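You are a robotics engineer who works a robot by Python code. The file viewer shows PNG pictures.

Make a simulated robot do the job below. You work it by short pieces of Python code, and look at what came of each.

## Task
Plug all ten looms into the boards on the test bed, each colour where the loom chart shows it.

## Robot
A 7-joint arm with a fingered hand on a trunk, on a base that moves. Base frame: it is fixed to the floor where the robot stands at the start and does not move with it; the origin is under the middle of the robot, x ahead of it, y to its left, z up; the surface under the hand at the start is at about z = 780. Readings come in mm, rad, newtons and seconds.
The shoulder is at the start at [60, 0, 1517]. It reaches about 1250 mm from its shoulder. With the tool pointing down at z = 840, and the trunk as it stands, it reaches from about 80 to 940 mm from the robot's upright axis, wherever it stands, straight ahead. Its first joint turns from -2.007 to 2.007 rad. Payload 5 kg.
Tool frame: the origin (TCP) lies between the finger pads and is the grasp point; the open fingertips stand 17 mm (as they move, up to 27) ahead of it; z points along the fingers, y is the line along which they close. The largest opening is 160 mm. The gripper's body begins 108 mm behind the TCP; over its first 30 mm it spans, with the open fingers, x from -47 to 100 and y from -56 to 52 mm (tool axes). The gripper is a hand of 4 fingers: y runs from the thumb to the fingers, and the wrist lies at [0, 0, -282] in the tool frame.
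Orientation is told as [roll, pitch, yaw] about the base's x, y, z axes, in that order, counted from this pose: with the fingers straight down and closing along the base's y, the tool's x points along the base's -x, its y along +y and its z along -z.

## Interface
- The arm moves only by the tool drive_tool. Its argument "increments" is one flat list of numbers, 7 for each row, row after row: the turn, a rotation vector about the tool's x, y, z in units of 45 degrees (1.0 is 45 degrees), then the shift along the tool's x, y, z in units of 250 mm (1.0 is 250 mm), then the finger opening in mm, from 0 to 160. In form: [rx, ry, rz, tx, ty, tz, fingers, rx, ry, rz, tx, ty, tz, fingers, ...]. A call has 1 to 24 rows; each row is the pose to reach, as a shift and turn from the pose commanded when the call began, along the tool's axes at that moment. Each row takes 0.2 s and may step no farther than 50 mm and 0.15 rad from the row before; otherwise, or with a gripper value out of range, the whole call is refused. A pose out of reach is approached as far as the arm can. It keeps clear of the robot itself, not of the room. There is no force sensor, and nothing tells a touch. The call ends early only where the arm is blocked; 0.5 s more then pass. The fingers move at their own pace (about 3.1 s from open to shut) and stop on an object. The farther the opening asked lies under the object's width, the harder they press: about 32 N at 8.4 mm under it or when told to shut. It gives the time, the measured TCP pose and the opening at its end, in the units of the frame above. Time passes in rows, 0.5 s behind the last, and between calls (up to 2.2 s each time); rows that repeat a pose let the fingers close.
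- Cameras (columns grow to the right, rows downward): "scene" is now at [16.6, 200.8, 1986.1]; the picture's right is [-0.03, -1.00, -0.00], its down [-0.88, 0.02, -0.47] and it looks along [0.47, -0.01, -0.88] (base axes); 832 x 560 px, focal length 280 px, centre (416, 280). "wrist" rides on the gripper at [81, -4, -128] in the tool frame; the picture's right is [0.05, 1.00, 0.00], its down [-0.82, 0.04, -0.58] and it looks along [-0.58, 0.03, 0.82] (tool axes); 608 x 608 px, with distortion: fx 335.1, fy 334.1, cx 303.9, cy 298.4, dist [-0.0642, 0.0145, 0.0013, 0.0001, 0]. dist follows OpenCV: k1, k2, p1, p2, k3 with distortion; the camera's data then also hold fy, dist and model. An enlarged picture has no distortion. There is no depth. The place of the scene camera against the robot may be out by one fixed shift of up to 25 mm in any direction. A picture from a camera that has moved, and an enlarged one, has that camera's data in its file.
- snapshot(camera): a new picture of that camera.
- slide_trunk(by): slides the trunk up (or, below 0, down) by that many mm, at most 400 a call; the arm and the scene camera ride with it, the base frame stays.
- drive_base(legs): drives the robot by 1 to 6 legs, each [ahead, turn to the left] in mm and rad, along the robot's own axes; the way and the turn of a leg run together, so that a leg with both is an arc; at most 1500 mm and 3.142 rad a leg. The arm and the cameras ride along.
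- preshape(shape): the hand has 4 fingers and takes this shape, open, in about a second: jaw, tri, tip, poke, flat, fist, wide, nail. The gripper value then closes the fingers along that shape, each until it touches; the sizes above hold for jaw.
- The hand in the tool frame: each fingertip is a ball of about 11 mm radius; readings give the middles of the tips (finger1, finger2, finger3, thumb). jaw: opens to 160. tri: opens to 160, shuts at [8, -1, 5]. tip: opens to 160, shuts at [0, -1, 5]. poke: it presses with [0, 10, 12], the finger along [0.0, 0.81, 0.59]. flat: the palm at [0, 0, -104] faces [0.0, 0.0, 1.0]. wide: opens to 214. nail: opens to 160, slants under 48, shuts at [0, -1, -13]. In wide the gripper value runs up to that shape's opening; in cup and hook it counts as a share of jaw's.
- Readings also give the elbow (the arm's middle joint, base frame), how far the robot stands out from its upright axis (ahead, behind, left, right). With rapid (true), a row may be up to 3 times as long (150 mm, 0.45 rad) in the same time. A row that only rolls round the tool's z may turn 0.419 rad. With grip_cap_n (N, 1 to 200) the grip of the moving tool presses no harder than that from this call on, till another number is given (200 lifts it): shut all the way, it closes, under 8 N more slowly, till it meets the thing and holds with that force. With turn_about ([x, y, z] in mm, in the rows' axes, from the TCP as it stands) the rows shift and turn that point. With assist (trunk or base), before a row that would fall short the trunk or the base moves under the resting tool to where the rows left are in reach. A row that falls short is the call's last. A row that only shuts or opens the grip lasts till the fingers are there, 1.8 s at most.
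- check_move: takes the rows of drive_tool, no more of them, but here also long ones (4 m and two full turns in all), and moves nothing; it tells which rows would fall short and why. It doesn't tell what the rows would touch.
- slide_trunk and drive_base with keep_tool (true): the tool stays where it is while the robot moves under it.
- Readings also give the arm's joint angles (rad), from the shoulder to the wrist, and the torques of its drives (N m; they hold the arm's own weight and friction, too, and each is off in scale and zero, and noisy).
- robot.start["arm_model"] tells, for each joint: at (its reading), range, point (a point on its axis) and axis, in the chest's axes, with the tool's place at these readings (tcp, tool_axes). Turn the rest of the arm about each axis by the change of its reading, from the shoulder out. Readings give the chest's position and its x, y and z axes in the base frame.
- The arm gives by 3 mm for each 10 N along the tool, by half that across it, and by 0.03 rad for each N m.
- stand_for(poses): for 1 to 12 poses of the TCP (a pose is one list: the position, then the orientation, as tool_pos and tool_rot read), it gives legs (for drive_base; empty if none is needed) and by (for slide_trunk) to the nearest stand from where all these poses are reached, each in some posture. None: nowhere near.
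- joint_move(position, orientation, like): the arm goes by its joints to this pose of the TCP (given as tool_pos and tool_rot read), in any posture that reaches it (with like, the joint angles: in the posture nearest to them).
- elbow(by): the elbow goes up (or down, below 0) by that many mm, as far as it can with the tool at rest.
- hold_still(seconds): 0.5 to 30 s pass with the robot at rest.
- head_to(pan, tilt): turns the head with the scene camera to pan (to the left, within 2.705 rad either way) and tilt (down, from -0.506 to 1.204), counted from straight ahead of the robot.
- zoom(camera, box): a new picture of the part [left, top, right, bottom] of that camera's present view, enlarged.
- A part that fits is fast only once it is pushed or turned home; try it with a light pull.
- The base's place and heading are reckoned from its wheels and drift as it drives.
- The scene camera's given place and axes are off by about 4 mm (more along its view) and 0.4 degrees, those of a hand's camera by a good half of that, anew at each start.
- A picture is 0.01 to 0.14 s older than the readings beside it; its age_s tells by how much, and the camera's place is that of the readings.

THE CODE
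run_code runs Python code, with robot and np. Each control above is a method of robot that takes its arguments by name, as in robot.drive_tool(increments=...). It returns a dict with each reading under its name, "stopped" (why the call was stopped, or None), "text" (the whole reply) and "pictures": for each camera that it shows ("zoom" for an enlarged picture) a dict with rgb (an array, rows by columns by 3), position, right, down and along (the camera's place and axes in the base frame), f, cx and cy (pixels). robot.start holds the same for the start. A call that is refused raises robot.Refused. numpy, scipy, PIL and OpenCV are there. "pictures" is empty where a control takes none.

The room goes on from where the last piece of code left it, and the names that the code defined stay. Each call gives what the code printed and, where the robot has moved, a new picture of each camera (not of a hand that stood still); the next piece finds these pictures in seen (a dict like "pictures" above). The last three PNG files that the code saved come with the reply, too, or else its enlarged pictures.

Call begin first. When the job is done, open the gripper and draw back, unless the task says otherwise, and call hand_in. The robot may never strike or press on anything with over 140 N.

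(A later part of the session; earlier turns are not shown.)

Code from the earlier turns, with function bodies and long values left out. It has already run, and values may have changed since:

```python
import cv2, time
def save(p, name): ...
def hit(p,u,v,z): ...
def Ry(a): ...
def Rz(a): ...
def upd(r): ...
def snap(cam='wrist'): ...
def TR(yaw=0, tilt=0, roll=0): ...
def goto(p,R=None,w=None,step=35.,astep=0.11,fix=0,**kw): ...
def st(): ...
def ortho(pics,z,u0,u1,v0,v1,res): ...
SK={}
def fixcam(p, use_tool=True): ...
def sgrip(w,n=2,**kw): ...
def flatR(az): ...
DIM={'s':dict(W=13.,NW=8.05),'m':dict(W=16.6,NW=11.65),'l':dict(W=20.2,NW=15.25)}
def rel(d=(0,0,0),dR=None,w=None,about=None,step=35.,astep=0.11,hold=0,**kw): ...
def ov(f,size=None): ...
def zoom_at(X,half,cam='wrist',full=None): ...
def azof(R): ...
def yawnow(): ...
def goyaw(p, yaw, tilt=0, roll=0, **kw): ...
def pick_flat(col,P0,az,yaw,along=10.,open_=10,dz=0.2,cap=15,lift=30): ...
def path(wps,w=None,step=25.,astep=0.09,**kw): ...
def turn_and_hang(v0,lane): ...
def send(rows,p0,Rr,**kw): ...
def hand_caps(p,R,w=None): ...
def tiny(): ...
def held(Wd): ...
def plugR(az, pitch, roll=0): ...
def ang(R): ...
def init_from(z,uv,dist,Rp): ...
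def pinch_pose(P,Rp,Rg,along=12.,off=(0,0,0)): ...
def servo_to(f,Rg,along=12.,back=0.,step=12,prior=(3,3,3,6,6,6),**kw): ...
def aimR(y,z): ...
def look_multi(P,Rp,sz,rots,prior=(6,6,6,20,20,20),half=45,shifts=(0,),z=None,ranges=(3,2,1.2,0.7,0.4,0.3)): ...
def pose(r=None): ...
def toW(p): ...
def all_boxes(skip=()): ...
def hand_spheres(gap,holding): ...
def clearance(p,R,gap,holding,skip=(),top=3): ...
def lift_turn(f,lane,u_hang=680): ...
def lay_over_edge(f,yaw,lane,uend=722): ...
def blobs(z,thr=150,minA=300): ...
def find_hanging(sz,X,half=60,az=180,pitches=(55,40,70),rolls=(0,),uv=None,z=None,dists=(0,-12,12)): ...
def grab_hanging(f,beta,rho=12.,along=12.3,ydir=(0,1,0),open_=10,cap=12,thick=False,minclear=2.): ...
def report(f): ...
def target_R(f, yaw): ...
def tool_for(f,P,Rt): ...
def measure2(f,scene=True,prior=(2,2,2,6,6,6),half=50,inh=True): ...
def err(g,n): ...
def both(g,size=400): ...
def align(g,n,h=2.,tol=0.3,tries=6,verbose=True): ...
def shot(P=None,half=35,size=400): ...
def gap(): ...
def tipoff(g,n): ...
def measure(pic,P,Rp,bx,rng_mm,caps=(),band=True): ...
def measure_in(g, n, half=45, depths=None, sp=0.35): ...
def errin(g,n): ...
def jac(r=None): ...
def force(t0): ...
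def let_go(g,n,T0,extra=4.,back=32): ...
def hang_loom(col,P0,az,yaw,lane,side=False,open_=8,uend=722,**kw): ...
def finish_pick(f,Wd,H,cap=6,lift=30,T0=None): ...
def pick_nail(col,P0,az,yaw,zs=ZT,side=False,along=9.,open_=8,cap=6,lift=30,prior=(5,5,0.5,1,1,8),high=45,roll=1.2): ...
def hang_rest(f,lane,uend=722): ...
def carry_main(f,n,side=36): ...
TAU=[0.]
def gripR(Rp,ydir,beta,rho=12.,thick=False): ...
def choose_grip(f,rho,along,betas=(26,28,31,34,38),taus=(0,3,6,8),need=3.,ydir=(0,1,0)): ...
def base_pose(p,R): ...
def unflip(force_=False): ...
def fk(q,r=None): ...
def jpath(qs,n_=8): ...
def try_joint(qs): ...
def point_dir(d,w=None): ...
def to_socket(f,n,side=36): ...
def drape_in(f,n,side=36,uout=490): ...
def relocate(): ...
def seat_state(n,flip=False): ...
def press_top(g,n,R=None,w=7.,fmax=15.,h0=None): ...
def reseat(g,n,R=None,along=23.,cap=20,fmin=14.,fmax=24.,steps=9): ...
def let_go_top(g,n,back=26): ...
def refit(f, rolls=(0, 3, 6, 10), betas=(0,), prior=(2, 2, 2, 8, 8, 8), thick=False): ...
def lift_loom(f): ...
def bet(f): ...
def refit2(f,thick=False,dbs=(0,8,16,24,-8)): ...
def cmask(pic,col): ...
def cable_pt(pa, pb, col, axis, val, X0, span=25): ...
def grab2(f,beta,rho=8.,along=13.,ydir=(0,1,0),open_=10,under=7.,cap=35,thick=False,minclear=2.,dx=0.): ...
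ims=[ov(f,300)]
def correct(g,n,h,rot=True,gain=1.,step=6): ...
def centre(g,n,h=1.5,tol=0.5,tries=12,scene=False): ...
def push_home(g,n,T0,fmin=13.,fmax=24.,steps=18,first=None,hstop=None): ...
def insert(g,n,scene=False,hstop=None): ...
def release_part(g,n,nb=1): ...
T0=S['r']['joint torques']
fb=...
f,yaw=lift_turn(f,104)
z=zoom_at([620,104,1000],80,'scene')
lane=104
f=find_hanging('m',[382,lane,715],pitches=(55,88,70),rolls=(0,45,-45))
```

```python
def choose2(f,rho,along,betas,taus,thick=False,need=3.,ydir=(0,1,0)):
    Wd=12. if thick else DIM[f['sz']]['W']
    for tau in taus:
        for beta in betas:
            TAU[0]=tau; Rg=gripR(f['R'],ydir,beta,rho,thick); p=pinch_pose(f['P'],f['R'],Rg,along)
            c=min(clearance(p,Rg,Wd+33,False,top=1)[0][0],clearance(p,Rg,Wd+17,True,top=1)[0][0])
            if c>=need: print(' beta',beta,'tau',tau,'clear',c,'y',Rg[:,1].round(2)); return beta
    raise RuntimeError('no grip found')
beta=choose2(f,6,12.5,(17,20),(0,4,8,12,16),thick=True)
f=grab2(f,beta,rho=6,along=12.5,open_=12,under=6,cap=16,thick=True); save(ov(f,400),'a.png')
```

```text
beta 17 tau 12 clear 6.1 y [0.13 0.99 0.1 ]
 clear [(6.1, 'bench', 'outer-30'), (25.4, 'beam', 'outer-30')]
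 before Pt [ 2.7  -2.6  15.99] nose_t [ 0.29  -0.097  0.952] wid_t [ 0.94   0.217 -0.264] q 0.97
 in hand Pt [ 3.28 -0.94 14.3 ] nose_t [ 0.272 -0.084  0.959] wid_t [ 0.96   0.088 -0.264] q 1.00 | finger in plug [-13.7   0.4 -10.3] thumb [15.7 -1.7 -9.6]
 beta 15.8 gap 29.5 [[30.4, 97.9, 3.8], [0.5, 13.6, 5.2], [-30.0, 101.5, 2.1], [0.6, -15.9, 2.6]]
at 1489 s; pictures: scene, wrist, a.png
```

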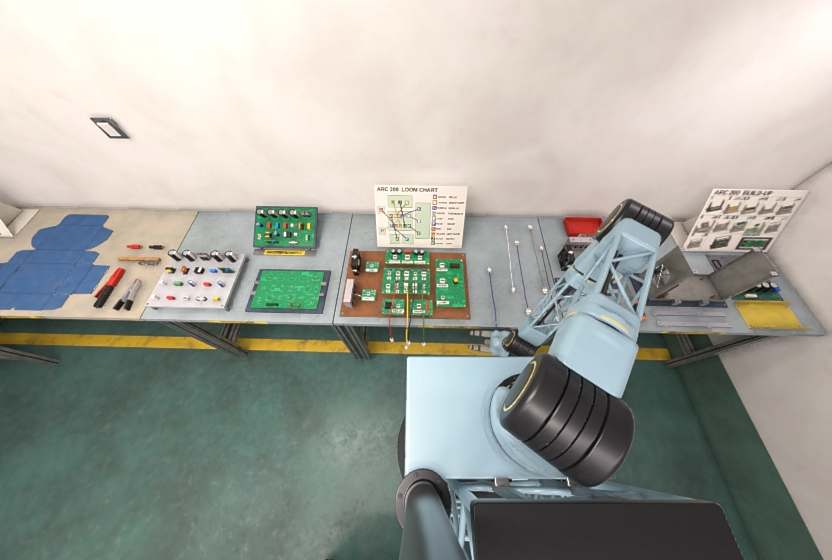

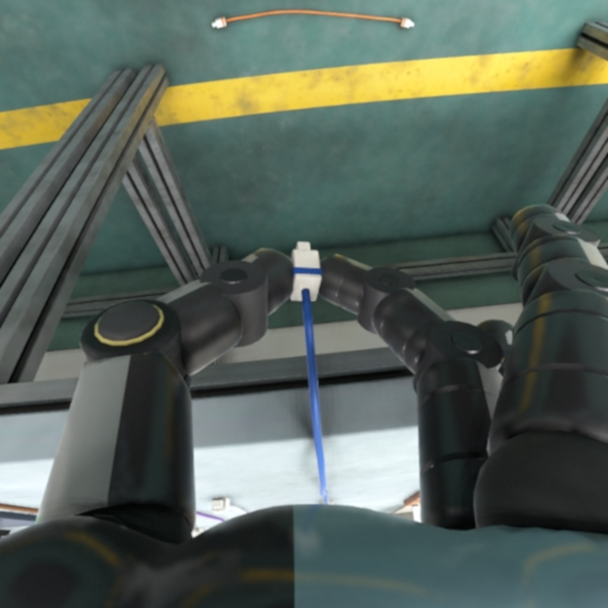

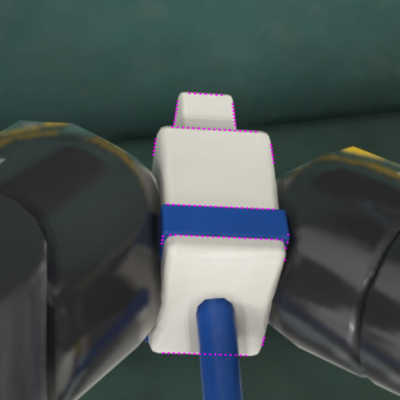

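```python
sgrip(0,3,grip_cap_n=17); print(gap())
p,R=pose(); v0=p[1]
path([(p+[-8,0,10],None),([378,v0,820],TR(0,-4)),([430,v0,900],TR(0,0)),([520,v0,1020],None),([600,v0,1140],None),([620,v0,1228],None)],step=22); held(12); st()
f=refit2(f,True,dbs=(0,5)); report(f); print(bet(f),gap())
n='F'; X=SK[n]; Rt,Rp=target_R(f,-90); Rd=Rz(-65)@Rt
print(clearance(tool_for(f,X-[0,0,0.3],Rt),Rt,gap(),True,skip=('s'+n,),top=4))
goto([600,200,1228],TR(-60),astep=0.1); goto([540,420,1230],TR(-110),astep=0.1); goto([425,645,1225],Rd,astep=0.1,step=25); held(12); st()
upd(robot.hold_still(seconds=1.2))
z=zoom_at([450,620,900],90,'scene'); save(z,'a.png')
```

```text
29.5
t 1496.7 p [ 620.9  103.  1229.4] z [-0.004  0.006 -1.   ] y [0.002 1.    0.006] w 10.8 q [0.157, 0.529, -0.089, 2.014, 0.086, 0.607, -1.848] trunk 179.0
 in hand Pt [ 2.77 -0.68 15.24] nose_t [ 0.273 -0.047  0.961] wid_t [ 0.961  0.052 -0.271] q 0.94 | finger in plug [-13.8   0.6 -10.5] thumb [ 15.7  -0.4 -10.9]
15.9 29.5
[(7.9, 'main', 'outer+30'), (14.9, 'parts1', 'outer-30'), (15.7, 'fanb', 'outer+30'), (17.6, 'parts2', 'finger')]
t 1506.9 p [ 423.7  645.4 1226.6] z [-0.221 -0.173 -0.96 ] y [ 0.474 -0.879  0.049] w 10.9 q [-1.36, 0.775, -0.756, 1.857, 0.593, 1.072, 1.403] trunk 179.0
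at 1508 s; pictures: scene, wrist, a.png
```

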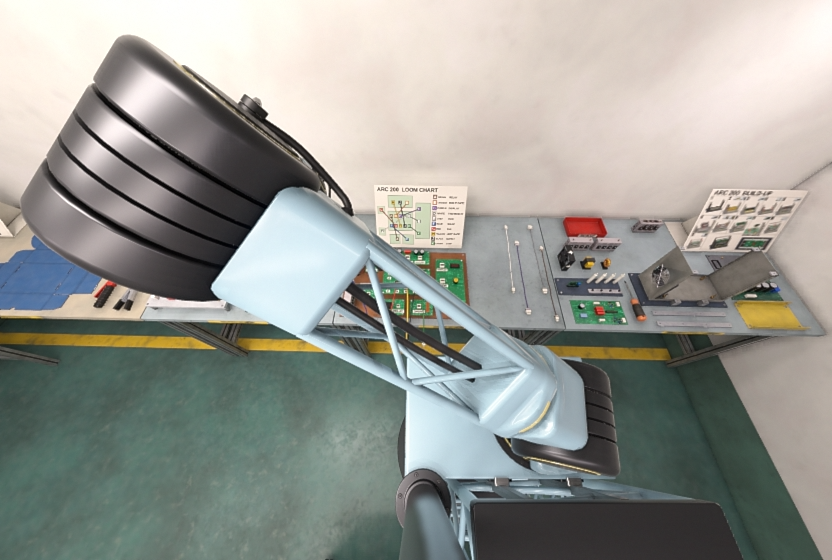

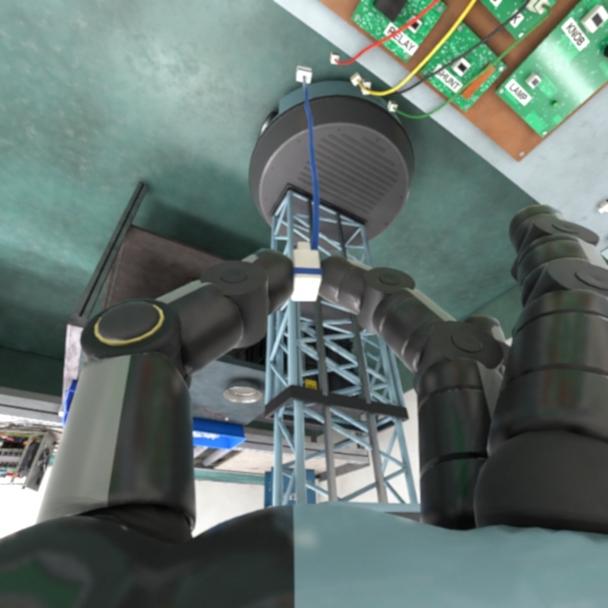

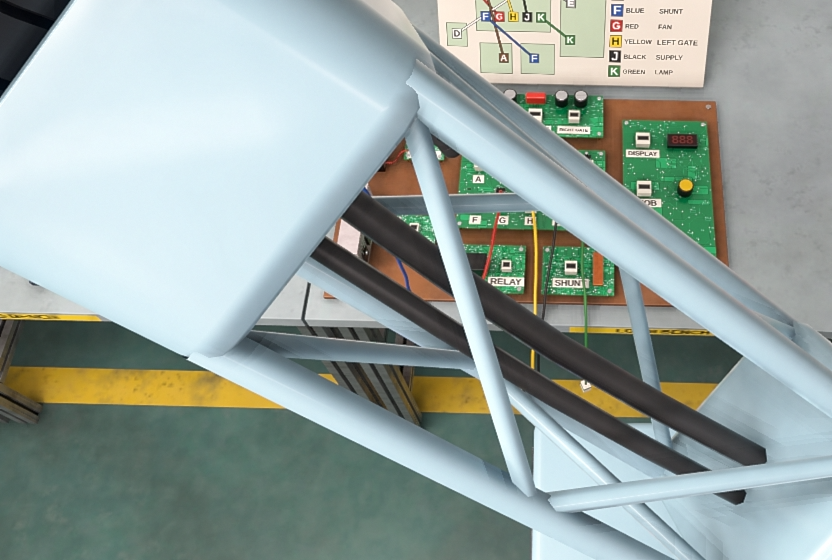

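```python
w_=fixcam(snap()); Xf=hit(w_,304,74,868); print(Xf)
du=min(0,418-Xf[0]); dv=660-Xf[1]
goto([425+du,645+dv,1215],Rd,step=15); goto([425+du,645+dv,1085],Rd,step=16)
path([([500,635,965],Rd),([575,600,925],Rd)],step=16); held(12); upd(robot.elbow(by=200)); st()
goto(tool_for(f,X+[0,6,80],Rt),Rt,astep=0.08); held(12)
goto(tool_for(f,X+[0,2,28],Rt),Rt,step=10,fix=1)
g=measure2(f,False); print(err(g,n)); correct(g,n,10); g=measure2(g,True); print(err(g,n)); report(g); save(both(g,500),'a.png'); st()
print(clearance(tool_for(g,X-[0,0,0.3],g['tR']),g['tR'],gap(),True,skip=('s'+n,),top=3))
```

```text
[411.303 623.43  868.   ]
t 1518.1 p [575.9 598.8 921.4] z [-0.221 -0.171 -0.96 ] y [ 0.469 -0.882  0.049] w 10.9 q [-0.672, 1.225, -0.099, 1.463, 0.134, 0.744, 1.627] trunk 179.0
tip off [-2.14  3.61 19.9 ] lean(u,v) -2.1 -0.1 yaw -0.7 q 1.00 loc (175, np.float64(0.11))
tip off [0.77 0.11 9.66] lean(u,v) -0.2 0.1 yaw 0.1 q 0.97 loc (157, np.float64(0.1))
 in hand Pt [ 3.58 -0.79 13.88] nose_t [ 0.275 -0.086  0.957] wid_t [ 0.96  0.07 -0.27] q 0.97 | finger in plug [-13.6  -0.3 -10. ] thumb [15.1 -1.7 -9.3]
t 1526.8 p [613.1 574.3 844.7] z [ 0.101 -0.268 -0.958] y [0.994 0.074 0.084] w 10.9 q [-0.738, 1.328, -0.119, 1.487, -0.354, 0.457, 0.993] trunk 179.0
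[(8.6, 'main', 'thumb'), (16.6, 'parts2', 'finger'), (17.0, 'fanb', 'outer+30')]
at 1527 s; pictures: scene, wrist, a.png
```

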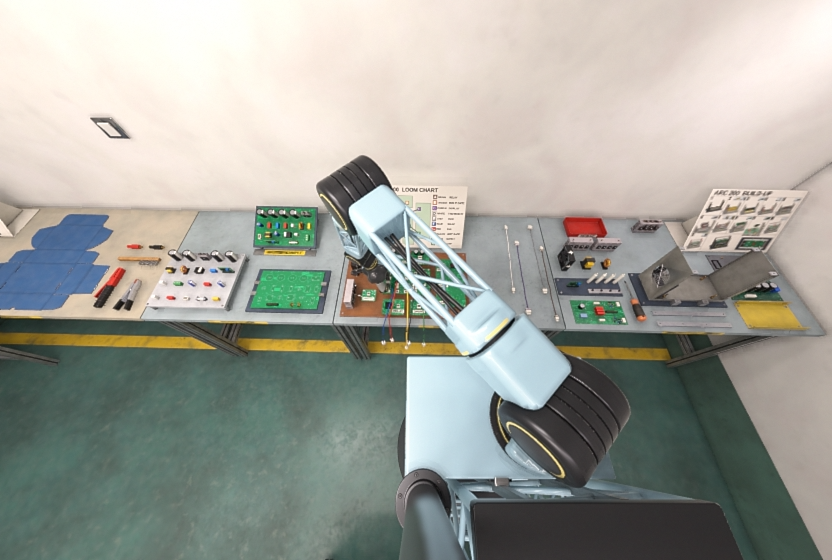

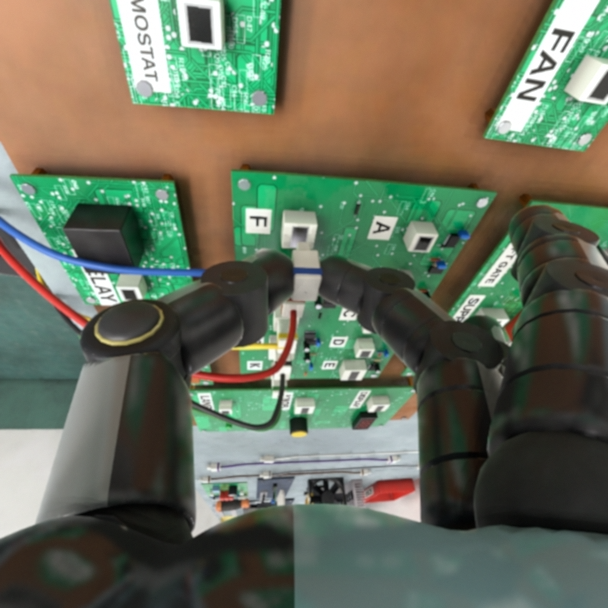

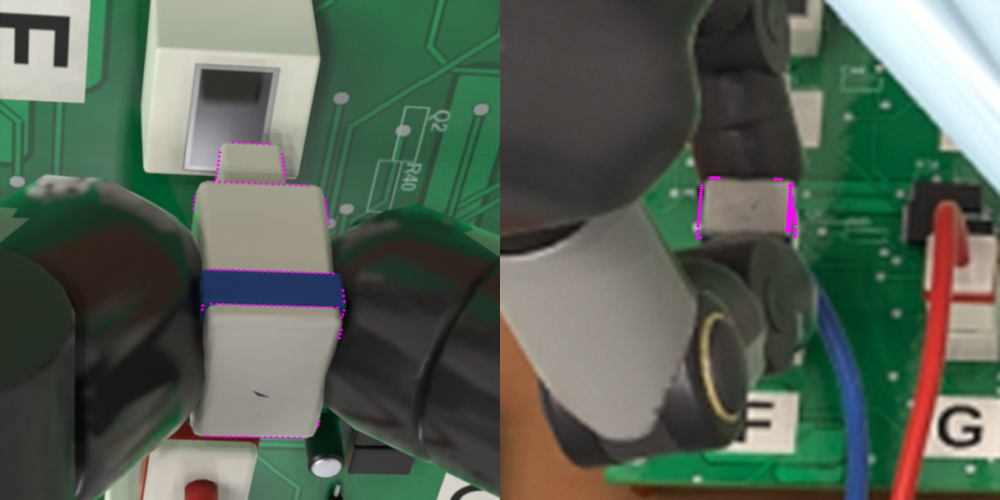

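```python
sgrip(0,3,grip_cap_n=24); g=measure2(g,False); print(gap(),err(g,n))
g,ok=insert(g,n); print(ok); save(ov(g,500),'a.png')
```

```text
28.7 tip off [ 0.85 -0.1   9.98] lean(u,v) 0.0 0.1 yaw 0.4 q 0.98 loc (158, np.float64(0.1))
   tip off [-0.08 -0.04  2.04] lean(u,v) -0.7 0.1 yaw 0.5 q 0.98 loc (129, np.float64(0.11))
   h 7.43 lean -1.6 0.2 q 0.99 Pt [ 3.4 -1.1 14.1] gap 28.7 F [-1.8 -0.1  0.1] (16.5, 'main', 'thumb')
   h 6.34 lean -1.2 0.0 q 0.99 Pt [ 3.2 -1.  14.1] gap 28.7 F [-1.7  0.1  2.8] (15.4, 'main', 'thumb')
   h 5.33 lean -1.1 -0.4 q 0.98 Pt [ 3.  -0.9 14.2] gap 28.7 F [-1.8 -0.5  5.7] (14.4, 'main', 'thumb')
   h 4.06 lean -1.2 -0.9 q 1.00 Pt [ 2.8 -0.9 14.2] gap 28.7 F [-2.  -0.7  8.5] (13.1, 'main', 'thumb')
   h 1.86 lean -0.8 0.3 q 1.00 Pt [ 3.1 -0.7 14.2] gap 28.7 F [-1.  -0.   7.6] (10.9, 'main', 'thumb')
   h -0.24 lean -2.1 -0.5 q 1.00 Pt [ 2.8 -1.  14.2] gap 28.7 F [-1.8 -0.   7. ] (8.8, 'main', 'thumb')
   h -0.32 lean -0.4 -0.6 q 1.00 Pt [ 2.8 -0.7 14. ] gap 28.7 F [ 0.3  0.3 11.8] (8.4, 'main', 'thumb')
   h -0.45 lean -0.6 -1.0 q 0.97 Pt [ 2.5 -0.6 13.6] gap 28.7 F [-0.9 -1.8 16.6] (7.8, 'main', 'thumb')
True
at 1533 s; pictures: scene, wrist, a.png
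```

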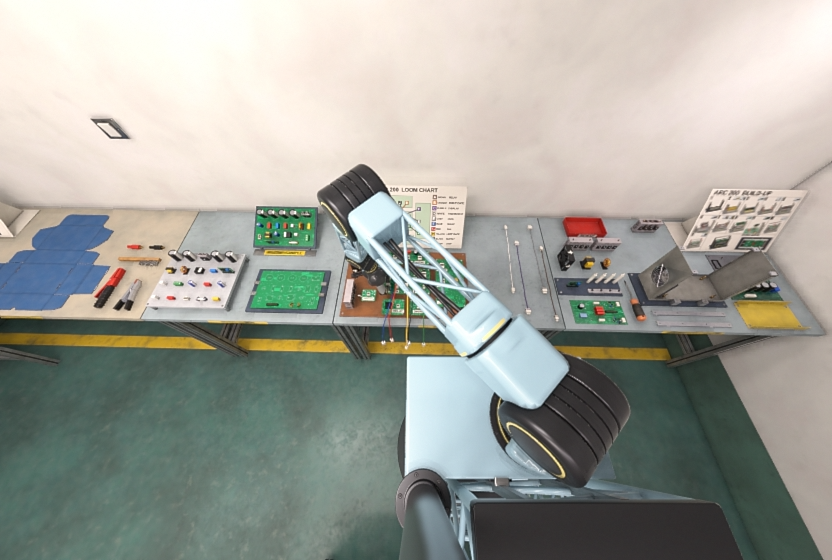

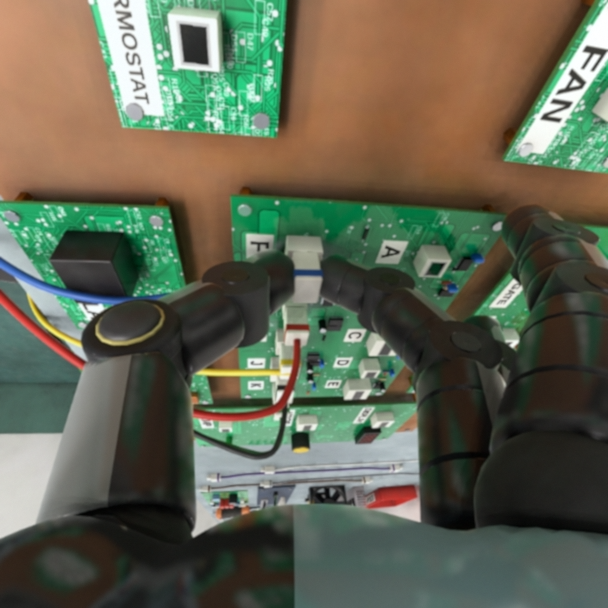

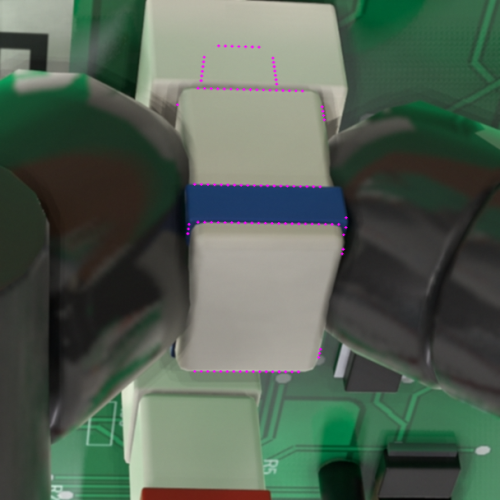

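```python
g=let_go(g,'F',g['T0'],extra=6)
rel([0,20,100]); goto([660,300,1080],TR(-90,0)); goto([700,-60,1020],TR(-90,0)); upd(robot.elbow(by=300)); st()
sc=zoom_at([560,500,780],60,'scene'); save(sc,'a.png')
w_=fixcam(snap()); save(ortho([w_],786,440,1040,-260,100,0.8),'b.png')
```

```text
open gap 42.0 off-centre 1.2 h -0.37
   F final: h -0.55 lean -0.2 0.7 q 0.84
t 1549.2 p [ 700.1  -59.8 1023.3] z [ 0.    -0.004 -1.   ] y [1.    0.002 0.   ] w 18.2 q [0.539, 1.016, 0.155, 1.625, -0.278, 0.52, -0.194] trunk 179.0
at 1549 s; pictures: scene, wrist, a.png, b.png
```

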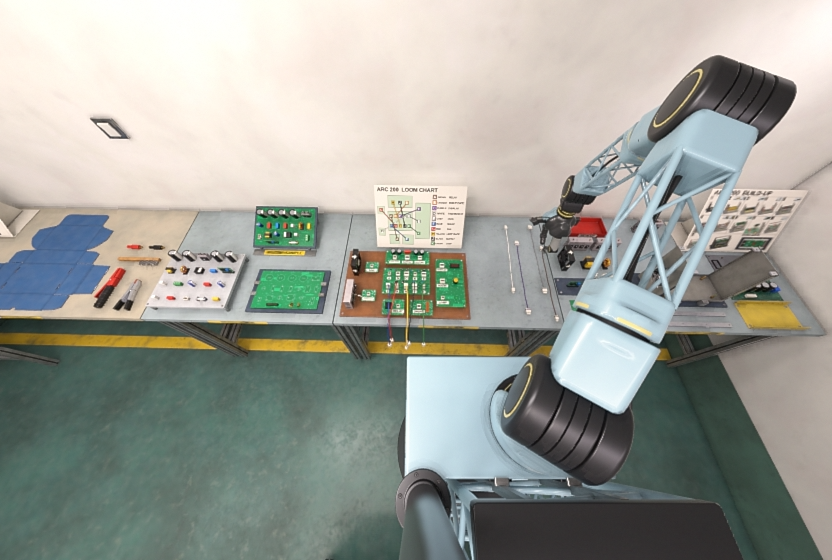

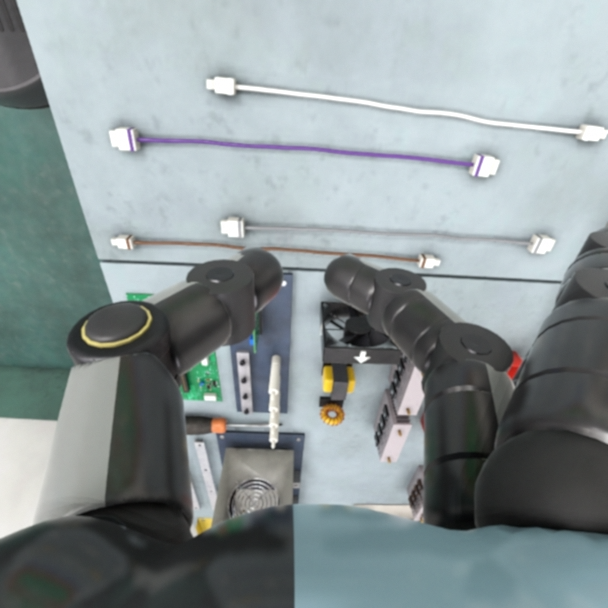

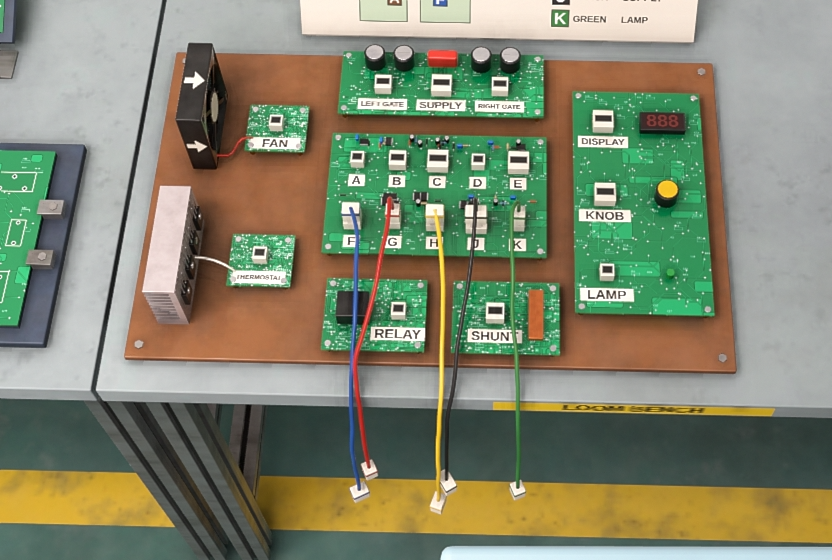

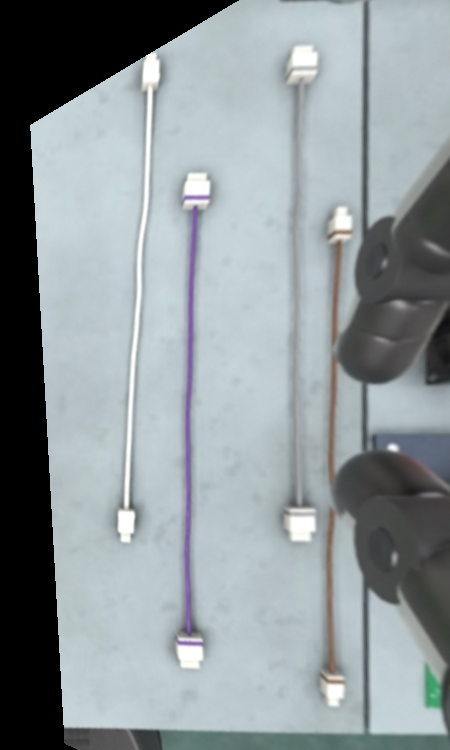

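```python
upd(robot.preshape(shape='nail')); goto([630,0,900],TR(0,0),w=24); goto([622,0,835],TR(0,0),w=24); sgrip(24,3); st()
best=None
for side in (0,90):
    g=look_multi(np.array([613,-1,786.4]),flatR(180)@Rz(side),'s',[np.eye(3),Rz(6),Rz(-6)],prior=(5,5,0.6,1,1,8),shifts=(0,np.array([0,3.,0]),np.array([0,-3.,0]),np.array([3.,0,0]),np.array([-3.,0,0]))); print(side,g['P'].round(1),azof(g['R']),g['q'])
    if best is None or g['q']>best['q']: best=g
save(ov(best,500),'a.png')
```

```text
t 1556.2 p [624.4  -0.7 835.6] z [-0.     0.002 -1.   ] y [-0.001  1.     0.002] w 23.7 q [0.583, 1.293, 0.232, 1.689, -0.93, 0.276, -1.154] trunk 179.0
0 [613.4   4.3 786.7] 176.9413772458115 0.8785307732487698
90 [613.2   4.8 786.7] 173.06027548128742 0.6692419087141437
at 1556 s; pictures: scene, wrist, a.png
```

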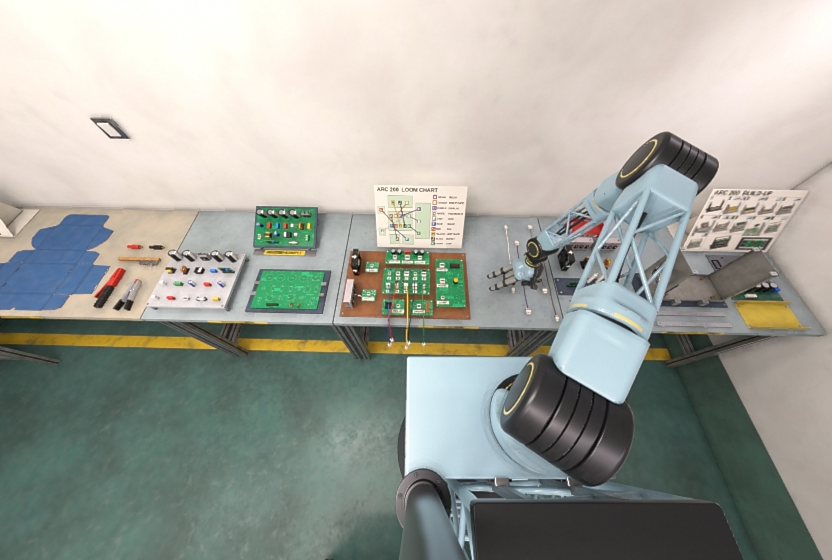

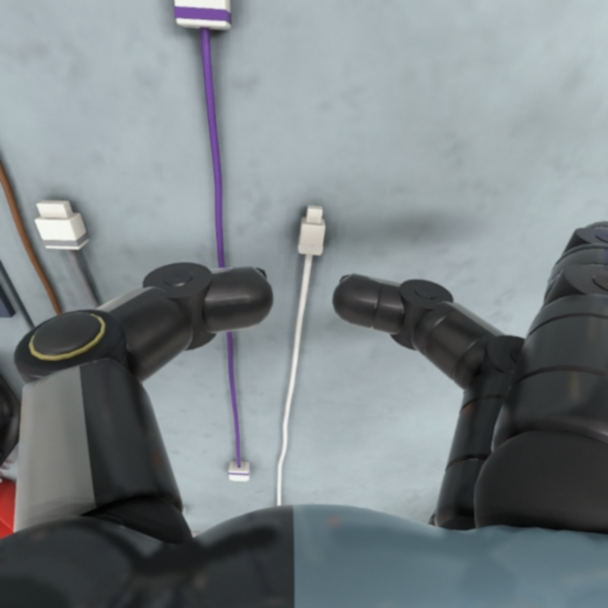

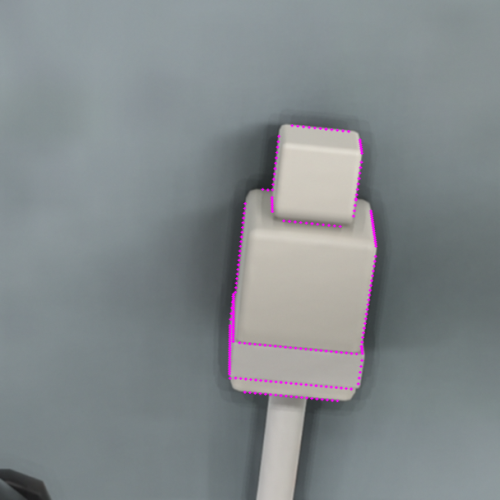

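```python
f=pick_nail('white',[613.4,4.3],176.5,-3.5,open_=8,roll=1.2)
p,R=pose(); path([([p[0]+25,p[1]+25,930],TR(0)),([p[0]+110,p[1]+50,1050],None)],step=18); held(13)
z=zoom_at(pose()[0]+[30,0,-40],40,'scene'); save(z,'a.png'); st()
```

```text
found [614.1   4.  787.7] 176.9 0.86
 at grip Pt [ 9.59 -1.58 -8.39] nose_t [ 1.     0.001 -0.018] wid_t [-0.     1.     0.015] q 0.90 [0.2 0.2 0.3]
 held 31.7 Pt [ 9.14 -0.66 -7.49] nose_t [ 1.     0.009 -0.002] wid_t [-0.009  1.     0.003] q 0.88
t 1568.9 p [ 733.8   57.2 1050.7] z [-0.004  0.002 -1.   ] y [0.005 1.    0.002] w 8.8 q [0.613, 1.035, 0.499, 1.655, -0.742, 0.654, -1.253] trunk 179.0
at 1569 s; pictures: scene, wrist, a.png
```

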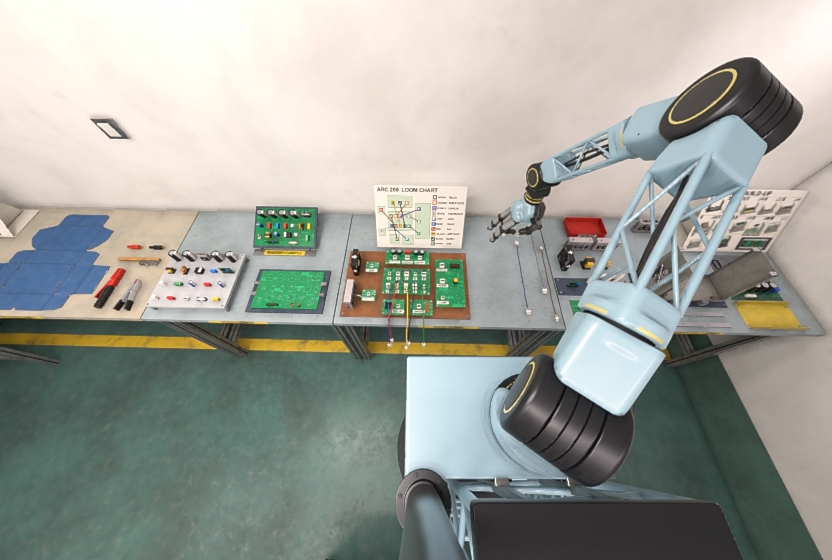

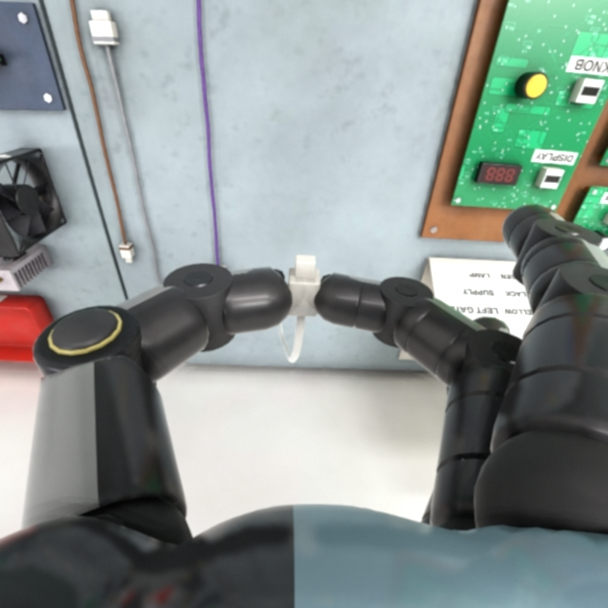

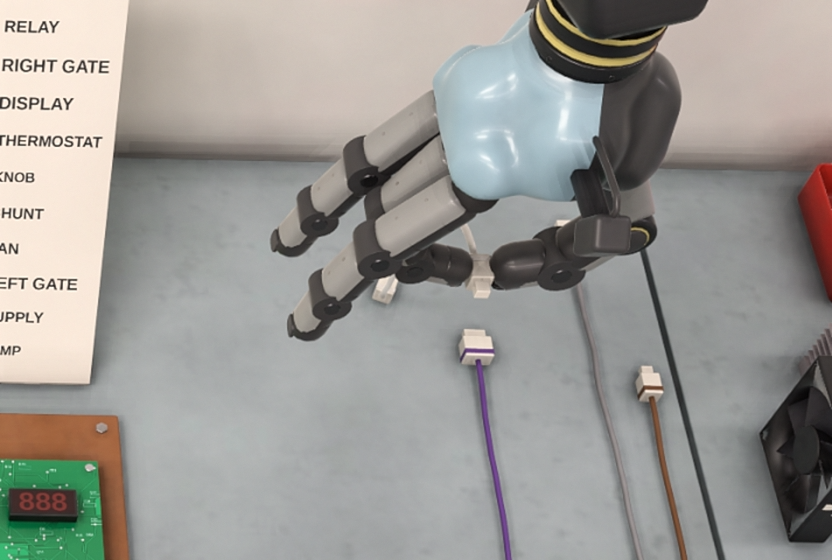

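```python
def hang_held(f,lane,tilt=-25):
    Wd=f['Wd']; p,R=pose()
    path([([max(560,p[0]-130),lane,min(p[2],930)],TR(0))],step=20); upd(robot.elbow(by=300))
    path([([470,lane,835],TR(0)),([400,lane,800],TR(0,-8)),([375,lane,745],TR(0,tilt))],step=16); held(Wd); st()
    sgrip(Wd+14,4); rel(-pose()[1][:,2]*45,step=12); upd(robot.preshape(shape='tip')); goto([375,lane,790],TR(0,-5),w=32); sgrip(32,2)
hang_held(f,104)
f=find_hanging('s',[384,104,712],half=50,pitches=(58,68,48),dists=(0,-10,10)); save(ov(f,500),'a.png'); st()
```

```text
t 1578.0 p [375.2 105.6 746.2] z [ 0.424 -0.005 -0.906] y [ 0.002  1.    -0.005] w 8.8 q [0.236, 1.641, -0.157, 2.217, -0.244, -1.169, -1.588] trunk 179.0
 hanging [383.5 109.2 723.4] nose [-0.68  0.09 -0.72] pitch 46.4 az 172.4 | wid [0.13 0.99 0.  ] 0.9
t 1585.4 p [374.7 105.6 791.9] z [ 0.086 -0.    -0.996] y [0.005 1.    0.   ] w 35.1 q [0.175, 1.412, -0.161, 2.234, -0.309, -0.609, -1.471] trunk 180.0
at 1585 s; pictures: scene, wrist, a.png
```

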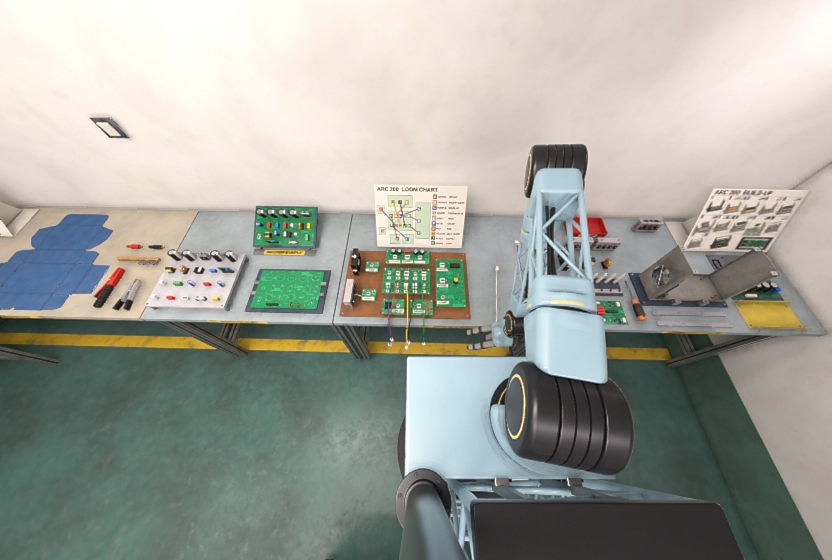

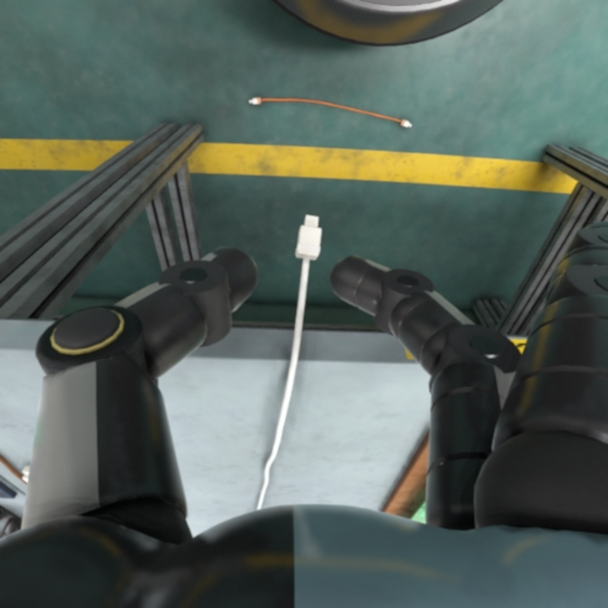

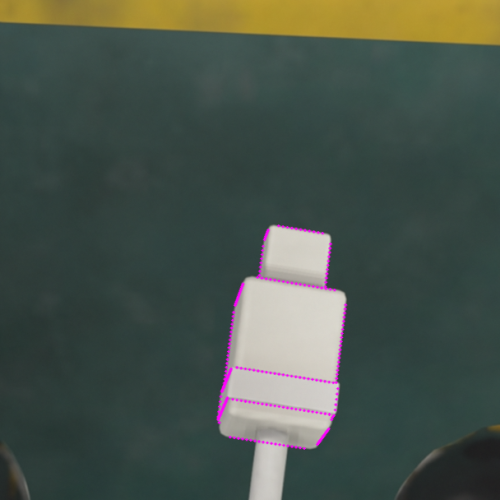

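```python
beta=choose2(f,8,13.0,(32,35,38),(0,4,8,12))
f=grab2(f,beta,rho=8,along=13.,under=7); sgrip(0,3,grip_cap_n=30); f=refit2(f,dbs=(0,5)); report(f); print(bet(f),gap()); ims=[ov(f,300)]
p,R=pose(); v0=p[1]
for wp in ([(p+[-12,4,0],None),([375,v0,820],TR(0,0)),([470,v0,950],TR(0,15))],[([600,v0,1120],None)],[([610,v0,1180],TR(-45,15))]):
    path(wp,step=22); f=refit2(f,dbs=(0,5,10)); report(f); print(bet(f),gap()); ims.append(ov(f,300))
save(np.hstack(ims),'a.png'); st()
```

```text
Traceback (most recent call last):
  File "code178", line 1, in <module>
    beta=choose2(f,8,13.0,(32,35,38),(0,4,8,12))
  File "code170", line 8, in choose2
    raise RuntimeError('no grip found')
RuntimeError: no grip found
at 1585 s; pictures: none, as the robot has not moved
```

```python
for rho in (3,8):
  for beta in (32,38,44):
    for tau in (6,12,18):
        TAU[0]=tau; Rg=gripR(f['R'],(0,1,0),beta,rho); p=pinch_pose(f['P'],f['R'],Rg,13)
        print(rho,beta,tau,Rg[:,1].round(2),Rg[:,2].round(2),clearance(p,Rg,46,False,top=1),clearance(p,Rg,30,True,top=1))
tiny()
```

```text
3 32 6 [0.09 0.99 0.11] [-0.19  0.13 -0.97] [(-8.1, 'bench', 'outer-30')] [(-6.5, 'bench', 'outer-30')]
3 32 12 [0.01 0.98 0.18] [-0.19  0.18 -0.96] [(1.6, 'bench', 'outer-30')] [(0.3, 'bench', 'outer-30')]
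3 32 18 [-0.06  0.97  0.25] [-0.2   0.24 -0.95] [(12.1, 'bench', 'outer-30')] [(7.4, 'bench', 'outer-30')]
3 38 6 [0.09 0.99 0.11] [-0.09  0.12 -0.99] [(-3.9, 'bench', 'outer-30')] [(-1.8, 'bench', 'outer-30')]
3 38 12 [0.01 0.98 0.18] [-0.09  0.18 -0.98] [(5.3, 'bench', 'outer-30')] [(4.7, 'bench', 'outer-30')]
3 38 18 [-0.06  0.97  0.25] [-0.1   0.25 -0.96] [(15.5, 'bench', 'outer-30')] [(11.5, 'bench', 'outer-30')]
3 44 6 [0.09 0.99 0.11] [ 0.02  0.11 -0.99] [(-1.1, 'bench', 'outer-30')] [(1.5, 'bench', 'outer-30')]
3 44 12 [0.01 0.98 0.18] [ 0.02  0.18 -0.98] [(8.3, 'bench', 'outer-30')] [(8.4, 'bench', 'outer-30')]
3 44 18 [-0.06  0.97  0.25] [ 0.01  0.25 -0.97] [(18.0, 'bench', 'outer-30')] [(14.9, 'bench', 'outer-30')]
8 32 6 [0.15 0.97 0.17] [-0.18  0.2  -0.96] [(-12.9, 'bench', 'outer-30')] [(-9.5, 'bench', 'outer-30')]
8 32 12 [0.07 0.97 0.24] [-0.19  0.25 -0.95] [(-3.6, 'bench', 'outer-30')] [(-3.2, 'bench', 'outer-30')]
8 32 18 [-0.    0.95  0.31] [-0.2   0.31 -0.93] [(7.1, 'bench', 'outer-30')] [(3.7, 'bench', 'outer-30')]
8 38 6 [0.15 0.97 0.17] [-0.08  0.19 -0.98] [(-10.1, 'bench', 'outer-30')] [(-5.7, 'bench', 'outer-30')]
8 38 12 [0.07 0.97 0.24] [-0.09  0.25 -0.96] [(-1.0, 'bench', 'outer-30')] [(0.4, 'bench', 'outer-30')]
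8 38 18 [-0.    0.95  0.31] [-0.1   0.31 -0.94] [(9.5, 'bench', 'outer-30')] [(7.0, 'bench', 'outer-30')]
8 44 6 [0.15 0.97 0.17] [ 0.02  0.17 -0.98] [(-8.2, 'bench', 'outer-30')] [(-3.9, 'bench', 'outer-30')]
8 44 12 [0.07 0.97 0.24] [ 0.02  0.24 -0.97] [(1.0, 'bench', 'outer-30')] [(2.8, 'bench', 'outer-30')]
8 44 18 [-0.    0.95  0.31] [ 0.01  0.31 -0.95] [(12.3, 'bench', 'outer-30')] [(9.6, 'bench', 'outer-30')]
at 1585 s; pictures: t.png
```

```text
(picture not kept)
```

```python
beta=choose2(f,4,13.0,(34,36,38),(12,14,16))
f=grab2(f,beta,rho=4,along=13.,under=7); upd(robot.hold_still(seconds=1)); sgrip(0,3,grip_cap_n=30); f=refit2(f,dbs=(0,5)); report(f); print(bet(f),gap()); ims=[ov(f,300)]
p,R=pose(); v0=p[1]
for wp in ([(p+[-12,4,0],None),([375,v0,820],TR(0,0)),([470,v0,950],TR(0,15))],[([600,v0,1120],None)]):
    path(wp,step=22); f=refit2(f,dbs=(0,5,10)); report(f); print(bet(f),gap()); ims.append(ov(f,300))
save(np.hstack(ims),'a.png'); st()
```

```text
beta 38 tau 12 clear 3.8 y [0.02 0.98 0.2 ]
 clear [(4.1, 'bench', 'outer-30'), (27.8, 'beam', 'outer-30')]
 before Pt [ 7.51 -2.85 14.44] nose_t [ 0.614 -0.066  0.787] wid_t [-0.118  0.978  0.174] q 0.89
 in hand Pt [ 5.47 -1.4  14.62] nose_t [ 0.596 -0.05   0.801] wid_t [-0.035  0.995  0.088] q 1.00 | finger in plug [  1.9  13.1 -11. ] thumb [  0.8 -14.8 -11.1]
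 beta 36.6 gap 27.9 [[29.8, 101.6, 3.2], [0.0, 12.4, 4.8], [-30.2, 101.3, 2.6], [0.4, -15.5, 3.8]]
 in hand Pt [ 5.44 -1.23 14.41] nose_t [ 0.596 -0.058  0.801] wid_t [-0.03   0.995  0.095] q 1.00 | finger in plug [  1.8  12.9 -10.9] thumb [  0.7 -15.  -10.8]
36.7 27.9
 in hand Pt [ 5.43 -1.11 14.58] nose_t [ 0.601 -0.004  0.799] wid_t [ 0.035  0.999 -0.021] q 0.94 | finger in plug [  0.4  13.5 -10.3] thumb [  2.7 -14.3 -11.7]
36.9 27.9
 in hand Pt [ 5.44 -1.   14.76] nose_t [ 0.612 -0.021  0.791] wid_t [0.023 1.    0.008] q 0.94 | finger in plug [  1.   13.2 -10.7] thumb [  2.5 -14.7 -11.6]
37.7 27.9
t 1598.8 p [ 598.   104.4 1115.9] z [-0.259 -0.002 -0.966] y [-0.007  1.     0.   ] w 12.0 q [0.401, 0.799, 0.25, 1.881, -0.328, 0.764, -1.484] trunk 180.0
at 1599 s; pictures: scene, wrist, a.png
```

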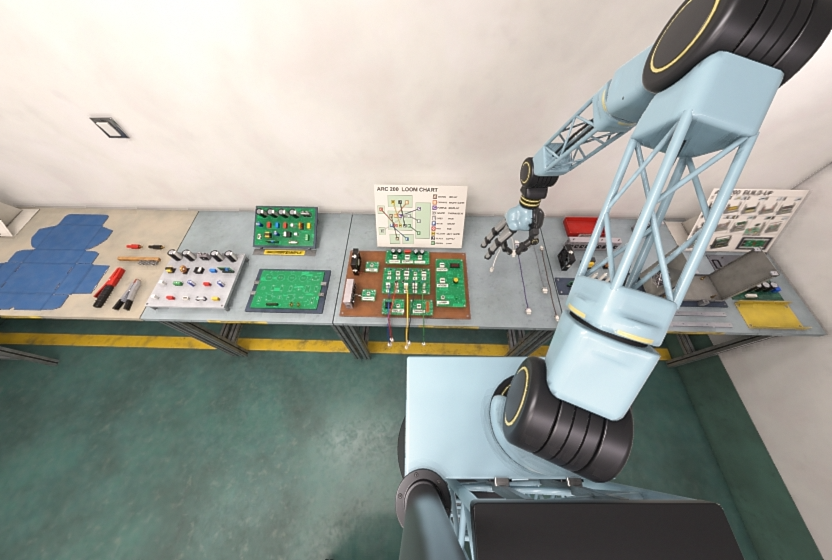

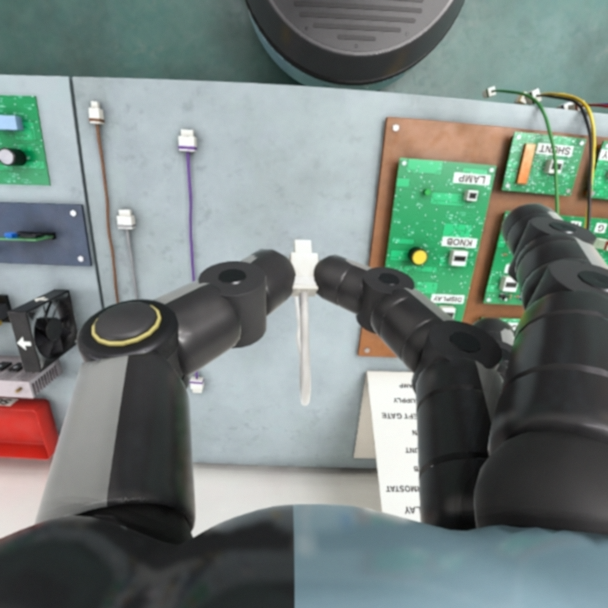

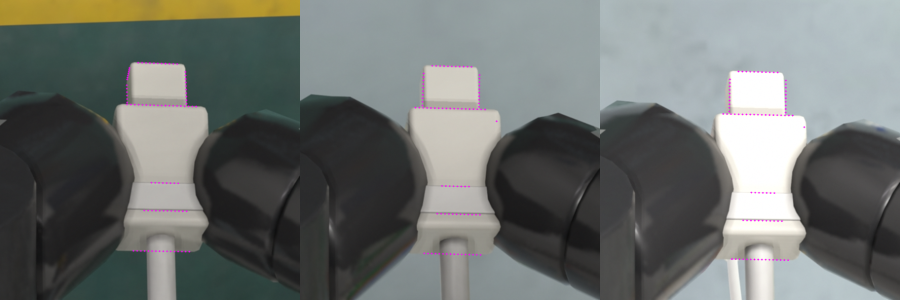

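```python
goto([610,120,1185],TR(-45,12),astep=0.11); goto([590,220,1195],TR(-100,8),astep=0.11); goto([550,350,1190],TR(-150,0),astep=0.11); held(11)
f=refit2(f,dbs=(0,5,10)); report(f); print(bet(f),gap())
if bet(f)>48: raise RuntimeError('pivot')
n='D'; X=SK[n]; Rt,Rp=target_R(f,-180); Rlean=Ry(-25)@Rt; lv=442
goto([490,lv,1130],Rlean,astep=0.11); goto([482,lv,1050],Rlean,step=18); upd(robot.hold_still(seconds=0.8))
z=zoom_at([430,lv,760],45,'scene'); save(z,'a.png'); st()
```

```text
in hand Pt [ 5.82 -1.19 14.21] nose_t [ 0.613 -0.061  0.788] wid_t [-0.018  0.996  0.092] q 0.96 | finger in plug [  1.5  12.9 -11. ] thumb [  0.7 -15.1 -10.8]
37.9 27.9
t 1613.8 p [ 481.9  439.8 1049.2] z [-0.222 -0.091 -0.971] y [ 0.039 -0.996  0.085] w 12.1 q [-0.768, 0.883, -0.394, 2.065, 0.628, 0.578, 1.452] trunk 180.0
at 1614 s; pictures: scene, wrist, a.png
```

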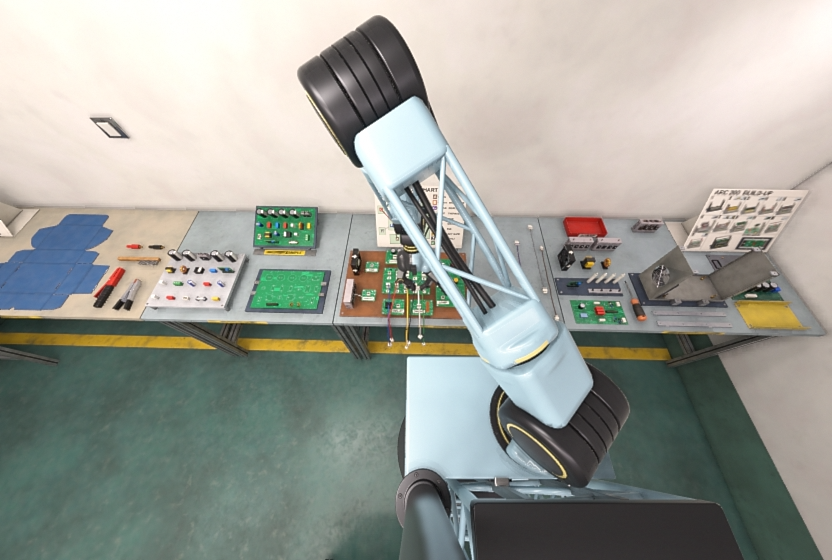

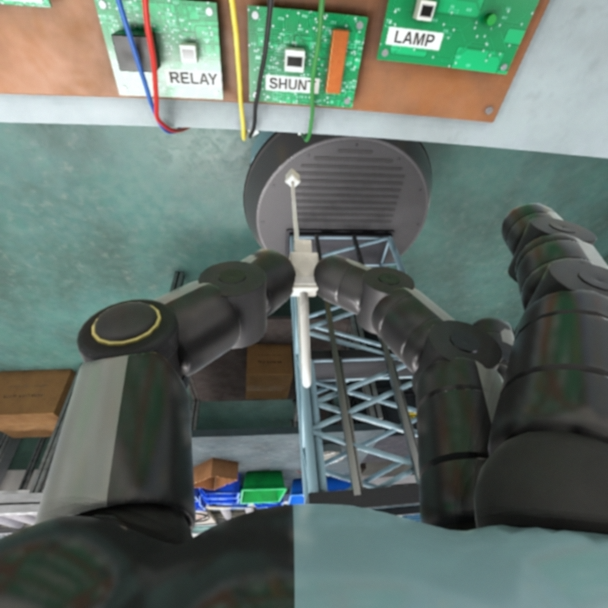

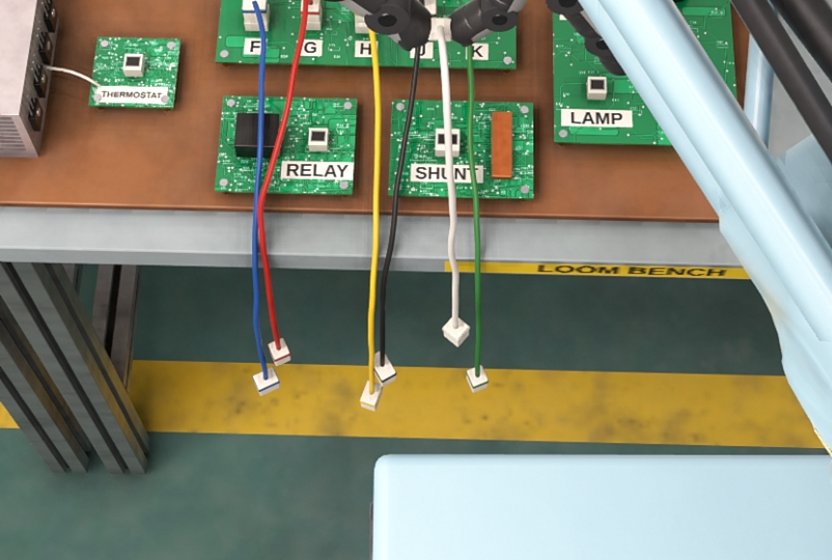

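```python
R2=Ry(-35)@Rt
path([([485,458,1040],None),([495,456,960],None),([560,448,935],R2),([650,446,925],R2)],step=15); held(11)
goto(tool_for(f,X+[2,-2,44],Rt),Rt,step=12,astep=0.06); goto(tool_for(f,X+[0,0,30],Rt),Rt,step=10,fix=1); held(11)
g=measure2(f,'fit'); print(err(g,n),bet(g)); report(g); z=zoom_at([520,lv,800],50,'scene'); save(np.hstack([both(g,400),cv2.resize(z['rgb'],(594,400))]),'a.png'); st()
Rt,Rp=target_R(g,-180); print(clearance(tool_for(g,X-[0,0,0.3],Rt),Rt,gap(),True,skip=('s'+n,),top=4))
```

```text
tip off [-1.37 -1.14 22.57] lean(u,v) -1.6 -0.2 yaw -0.0 q 0.95 loc (107, np.float64(0.1)) 36.7
 in hand Pt [ 5.87 -1.27 14.29] nose_t [ 0.596 -0.062  0.801] wid_t [-0.025  0.995  0.095] q 0.95 | finger in plug [  1.4  12.9 -11.1] thumb [  0.3 -15.  -10.9]
t 1624.4 p [685.1 453.1 858.9] z [-0.611 -0.1   -0.786] y [ 0.082 -0.995  0.063] w 12.0 q [-0.435, 1.662, -0.398, 0.737, 0.515, 1.484, 1.623] trunk 180.0
[(-0.7, 'rightb', 'outer+30'), (5.1, 'parts1', 'thumb'), (6.8, 'sC', 'thumb'), (8.3, 'sE', 'finger')]
at 1624 s; pictures: scene, wrist, a.png
```

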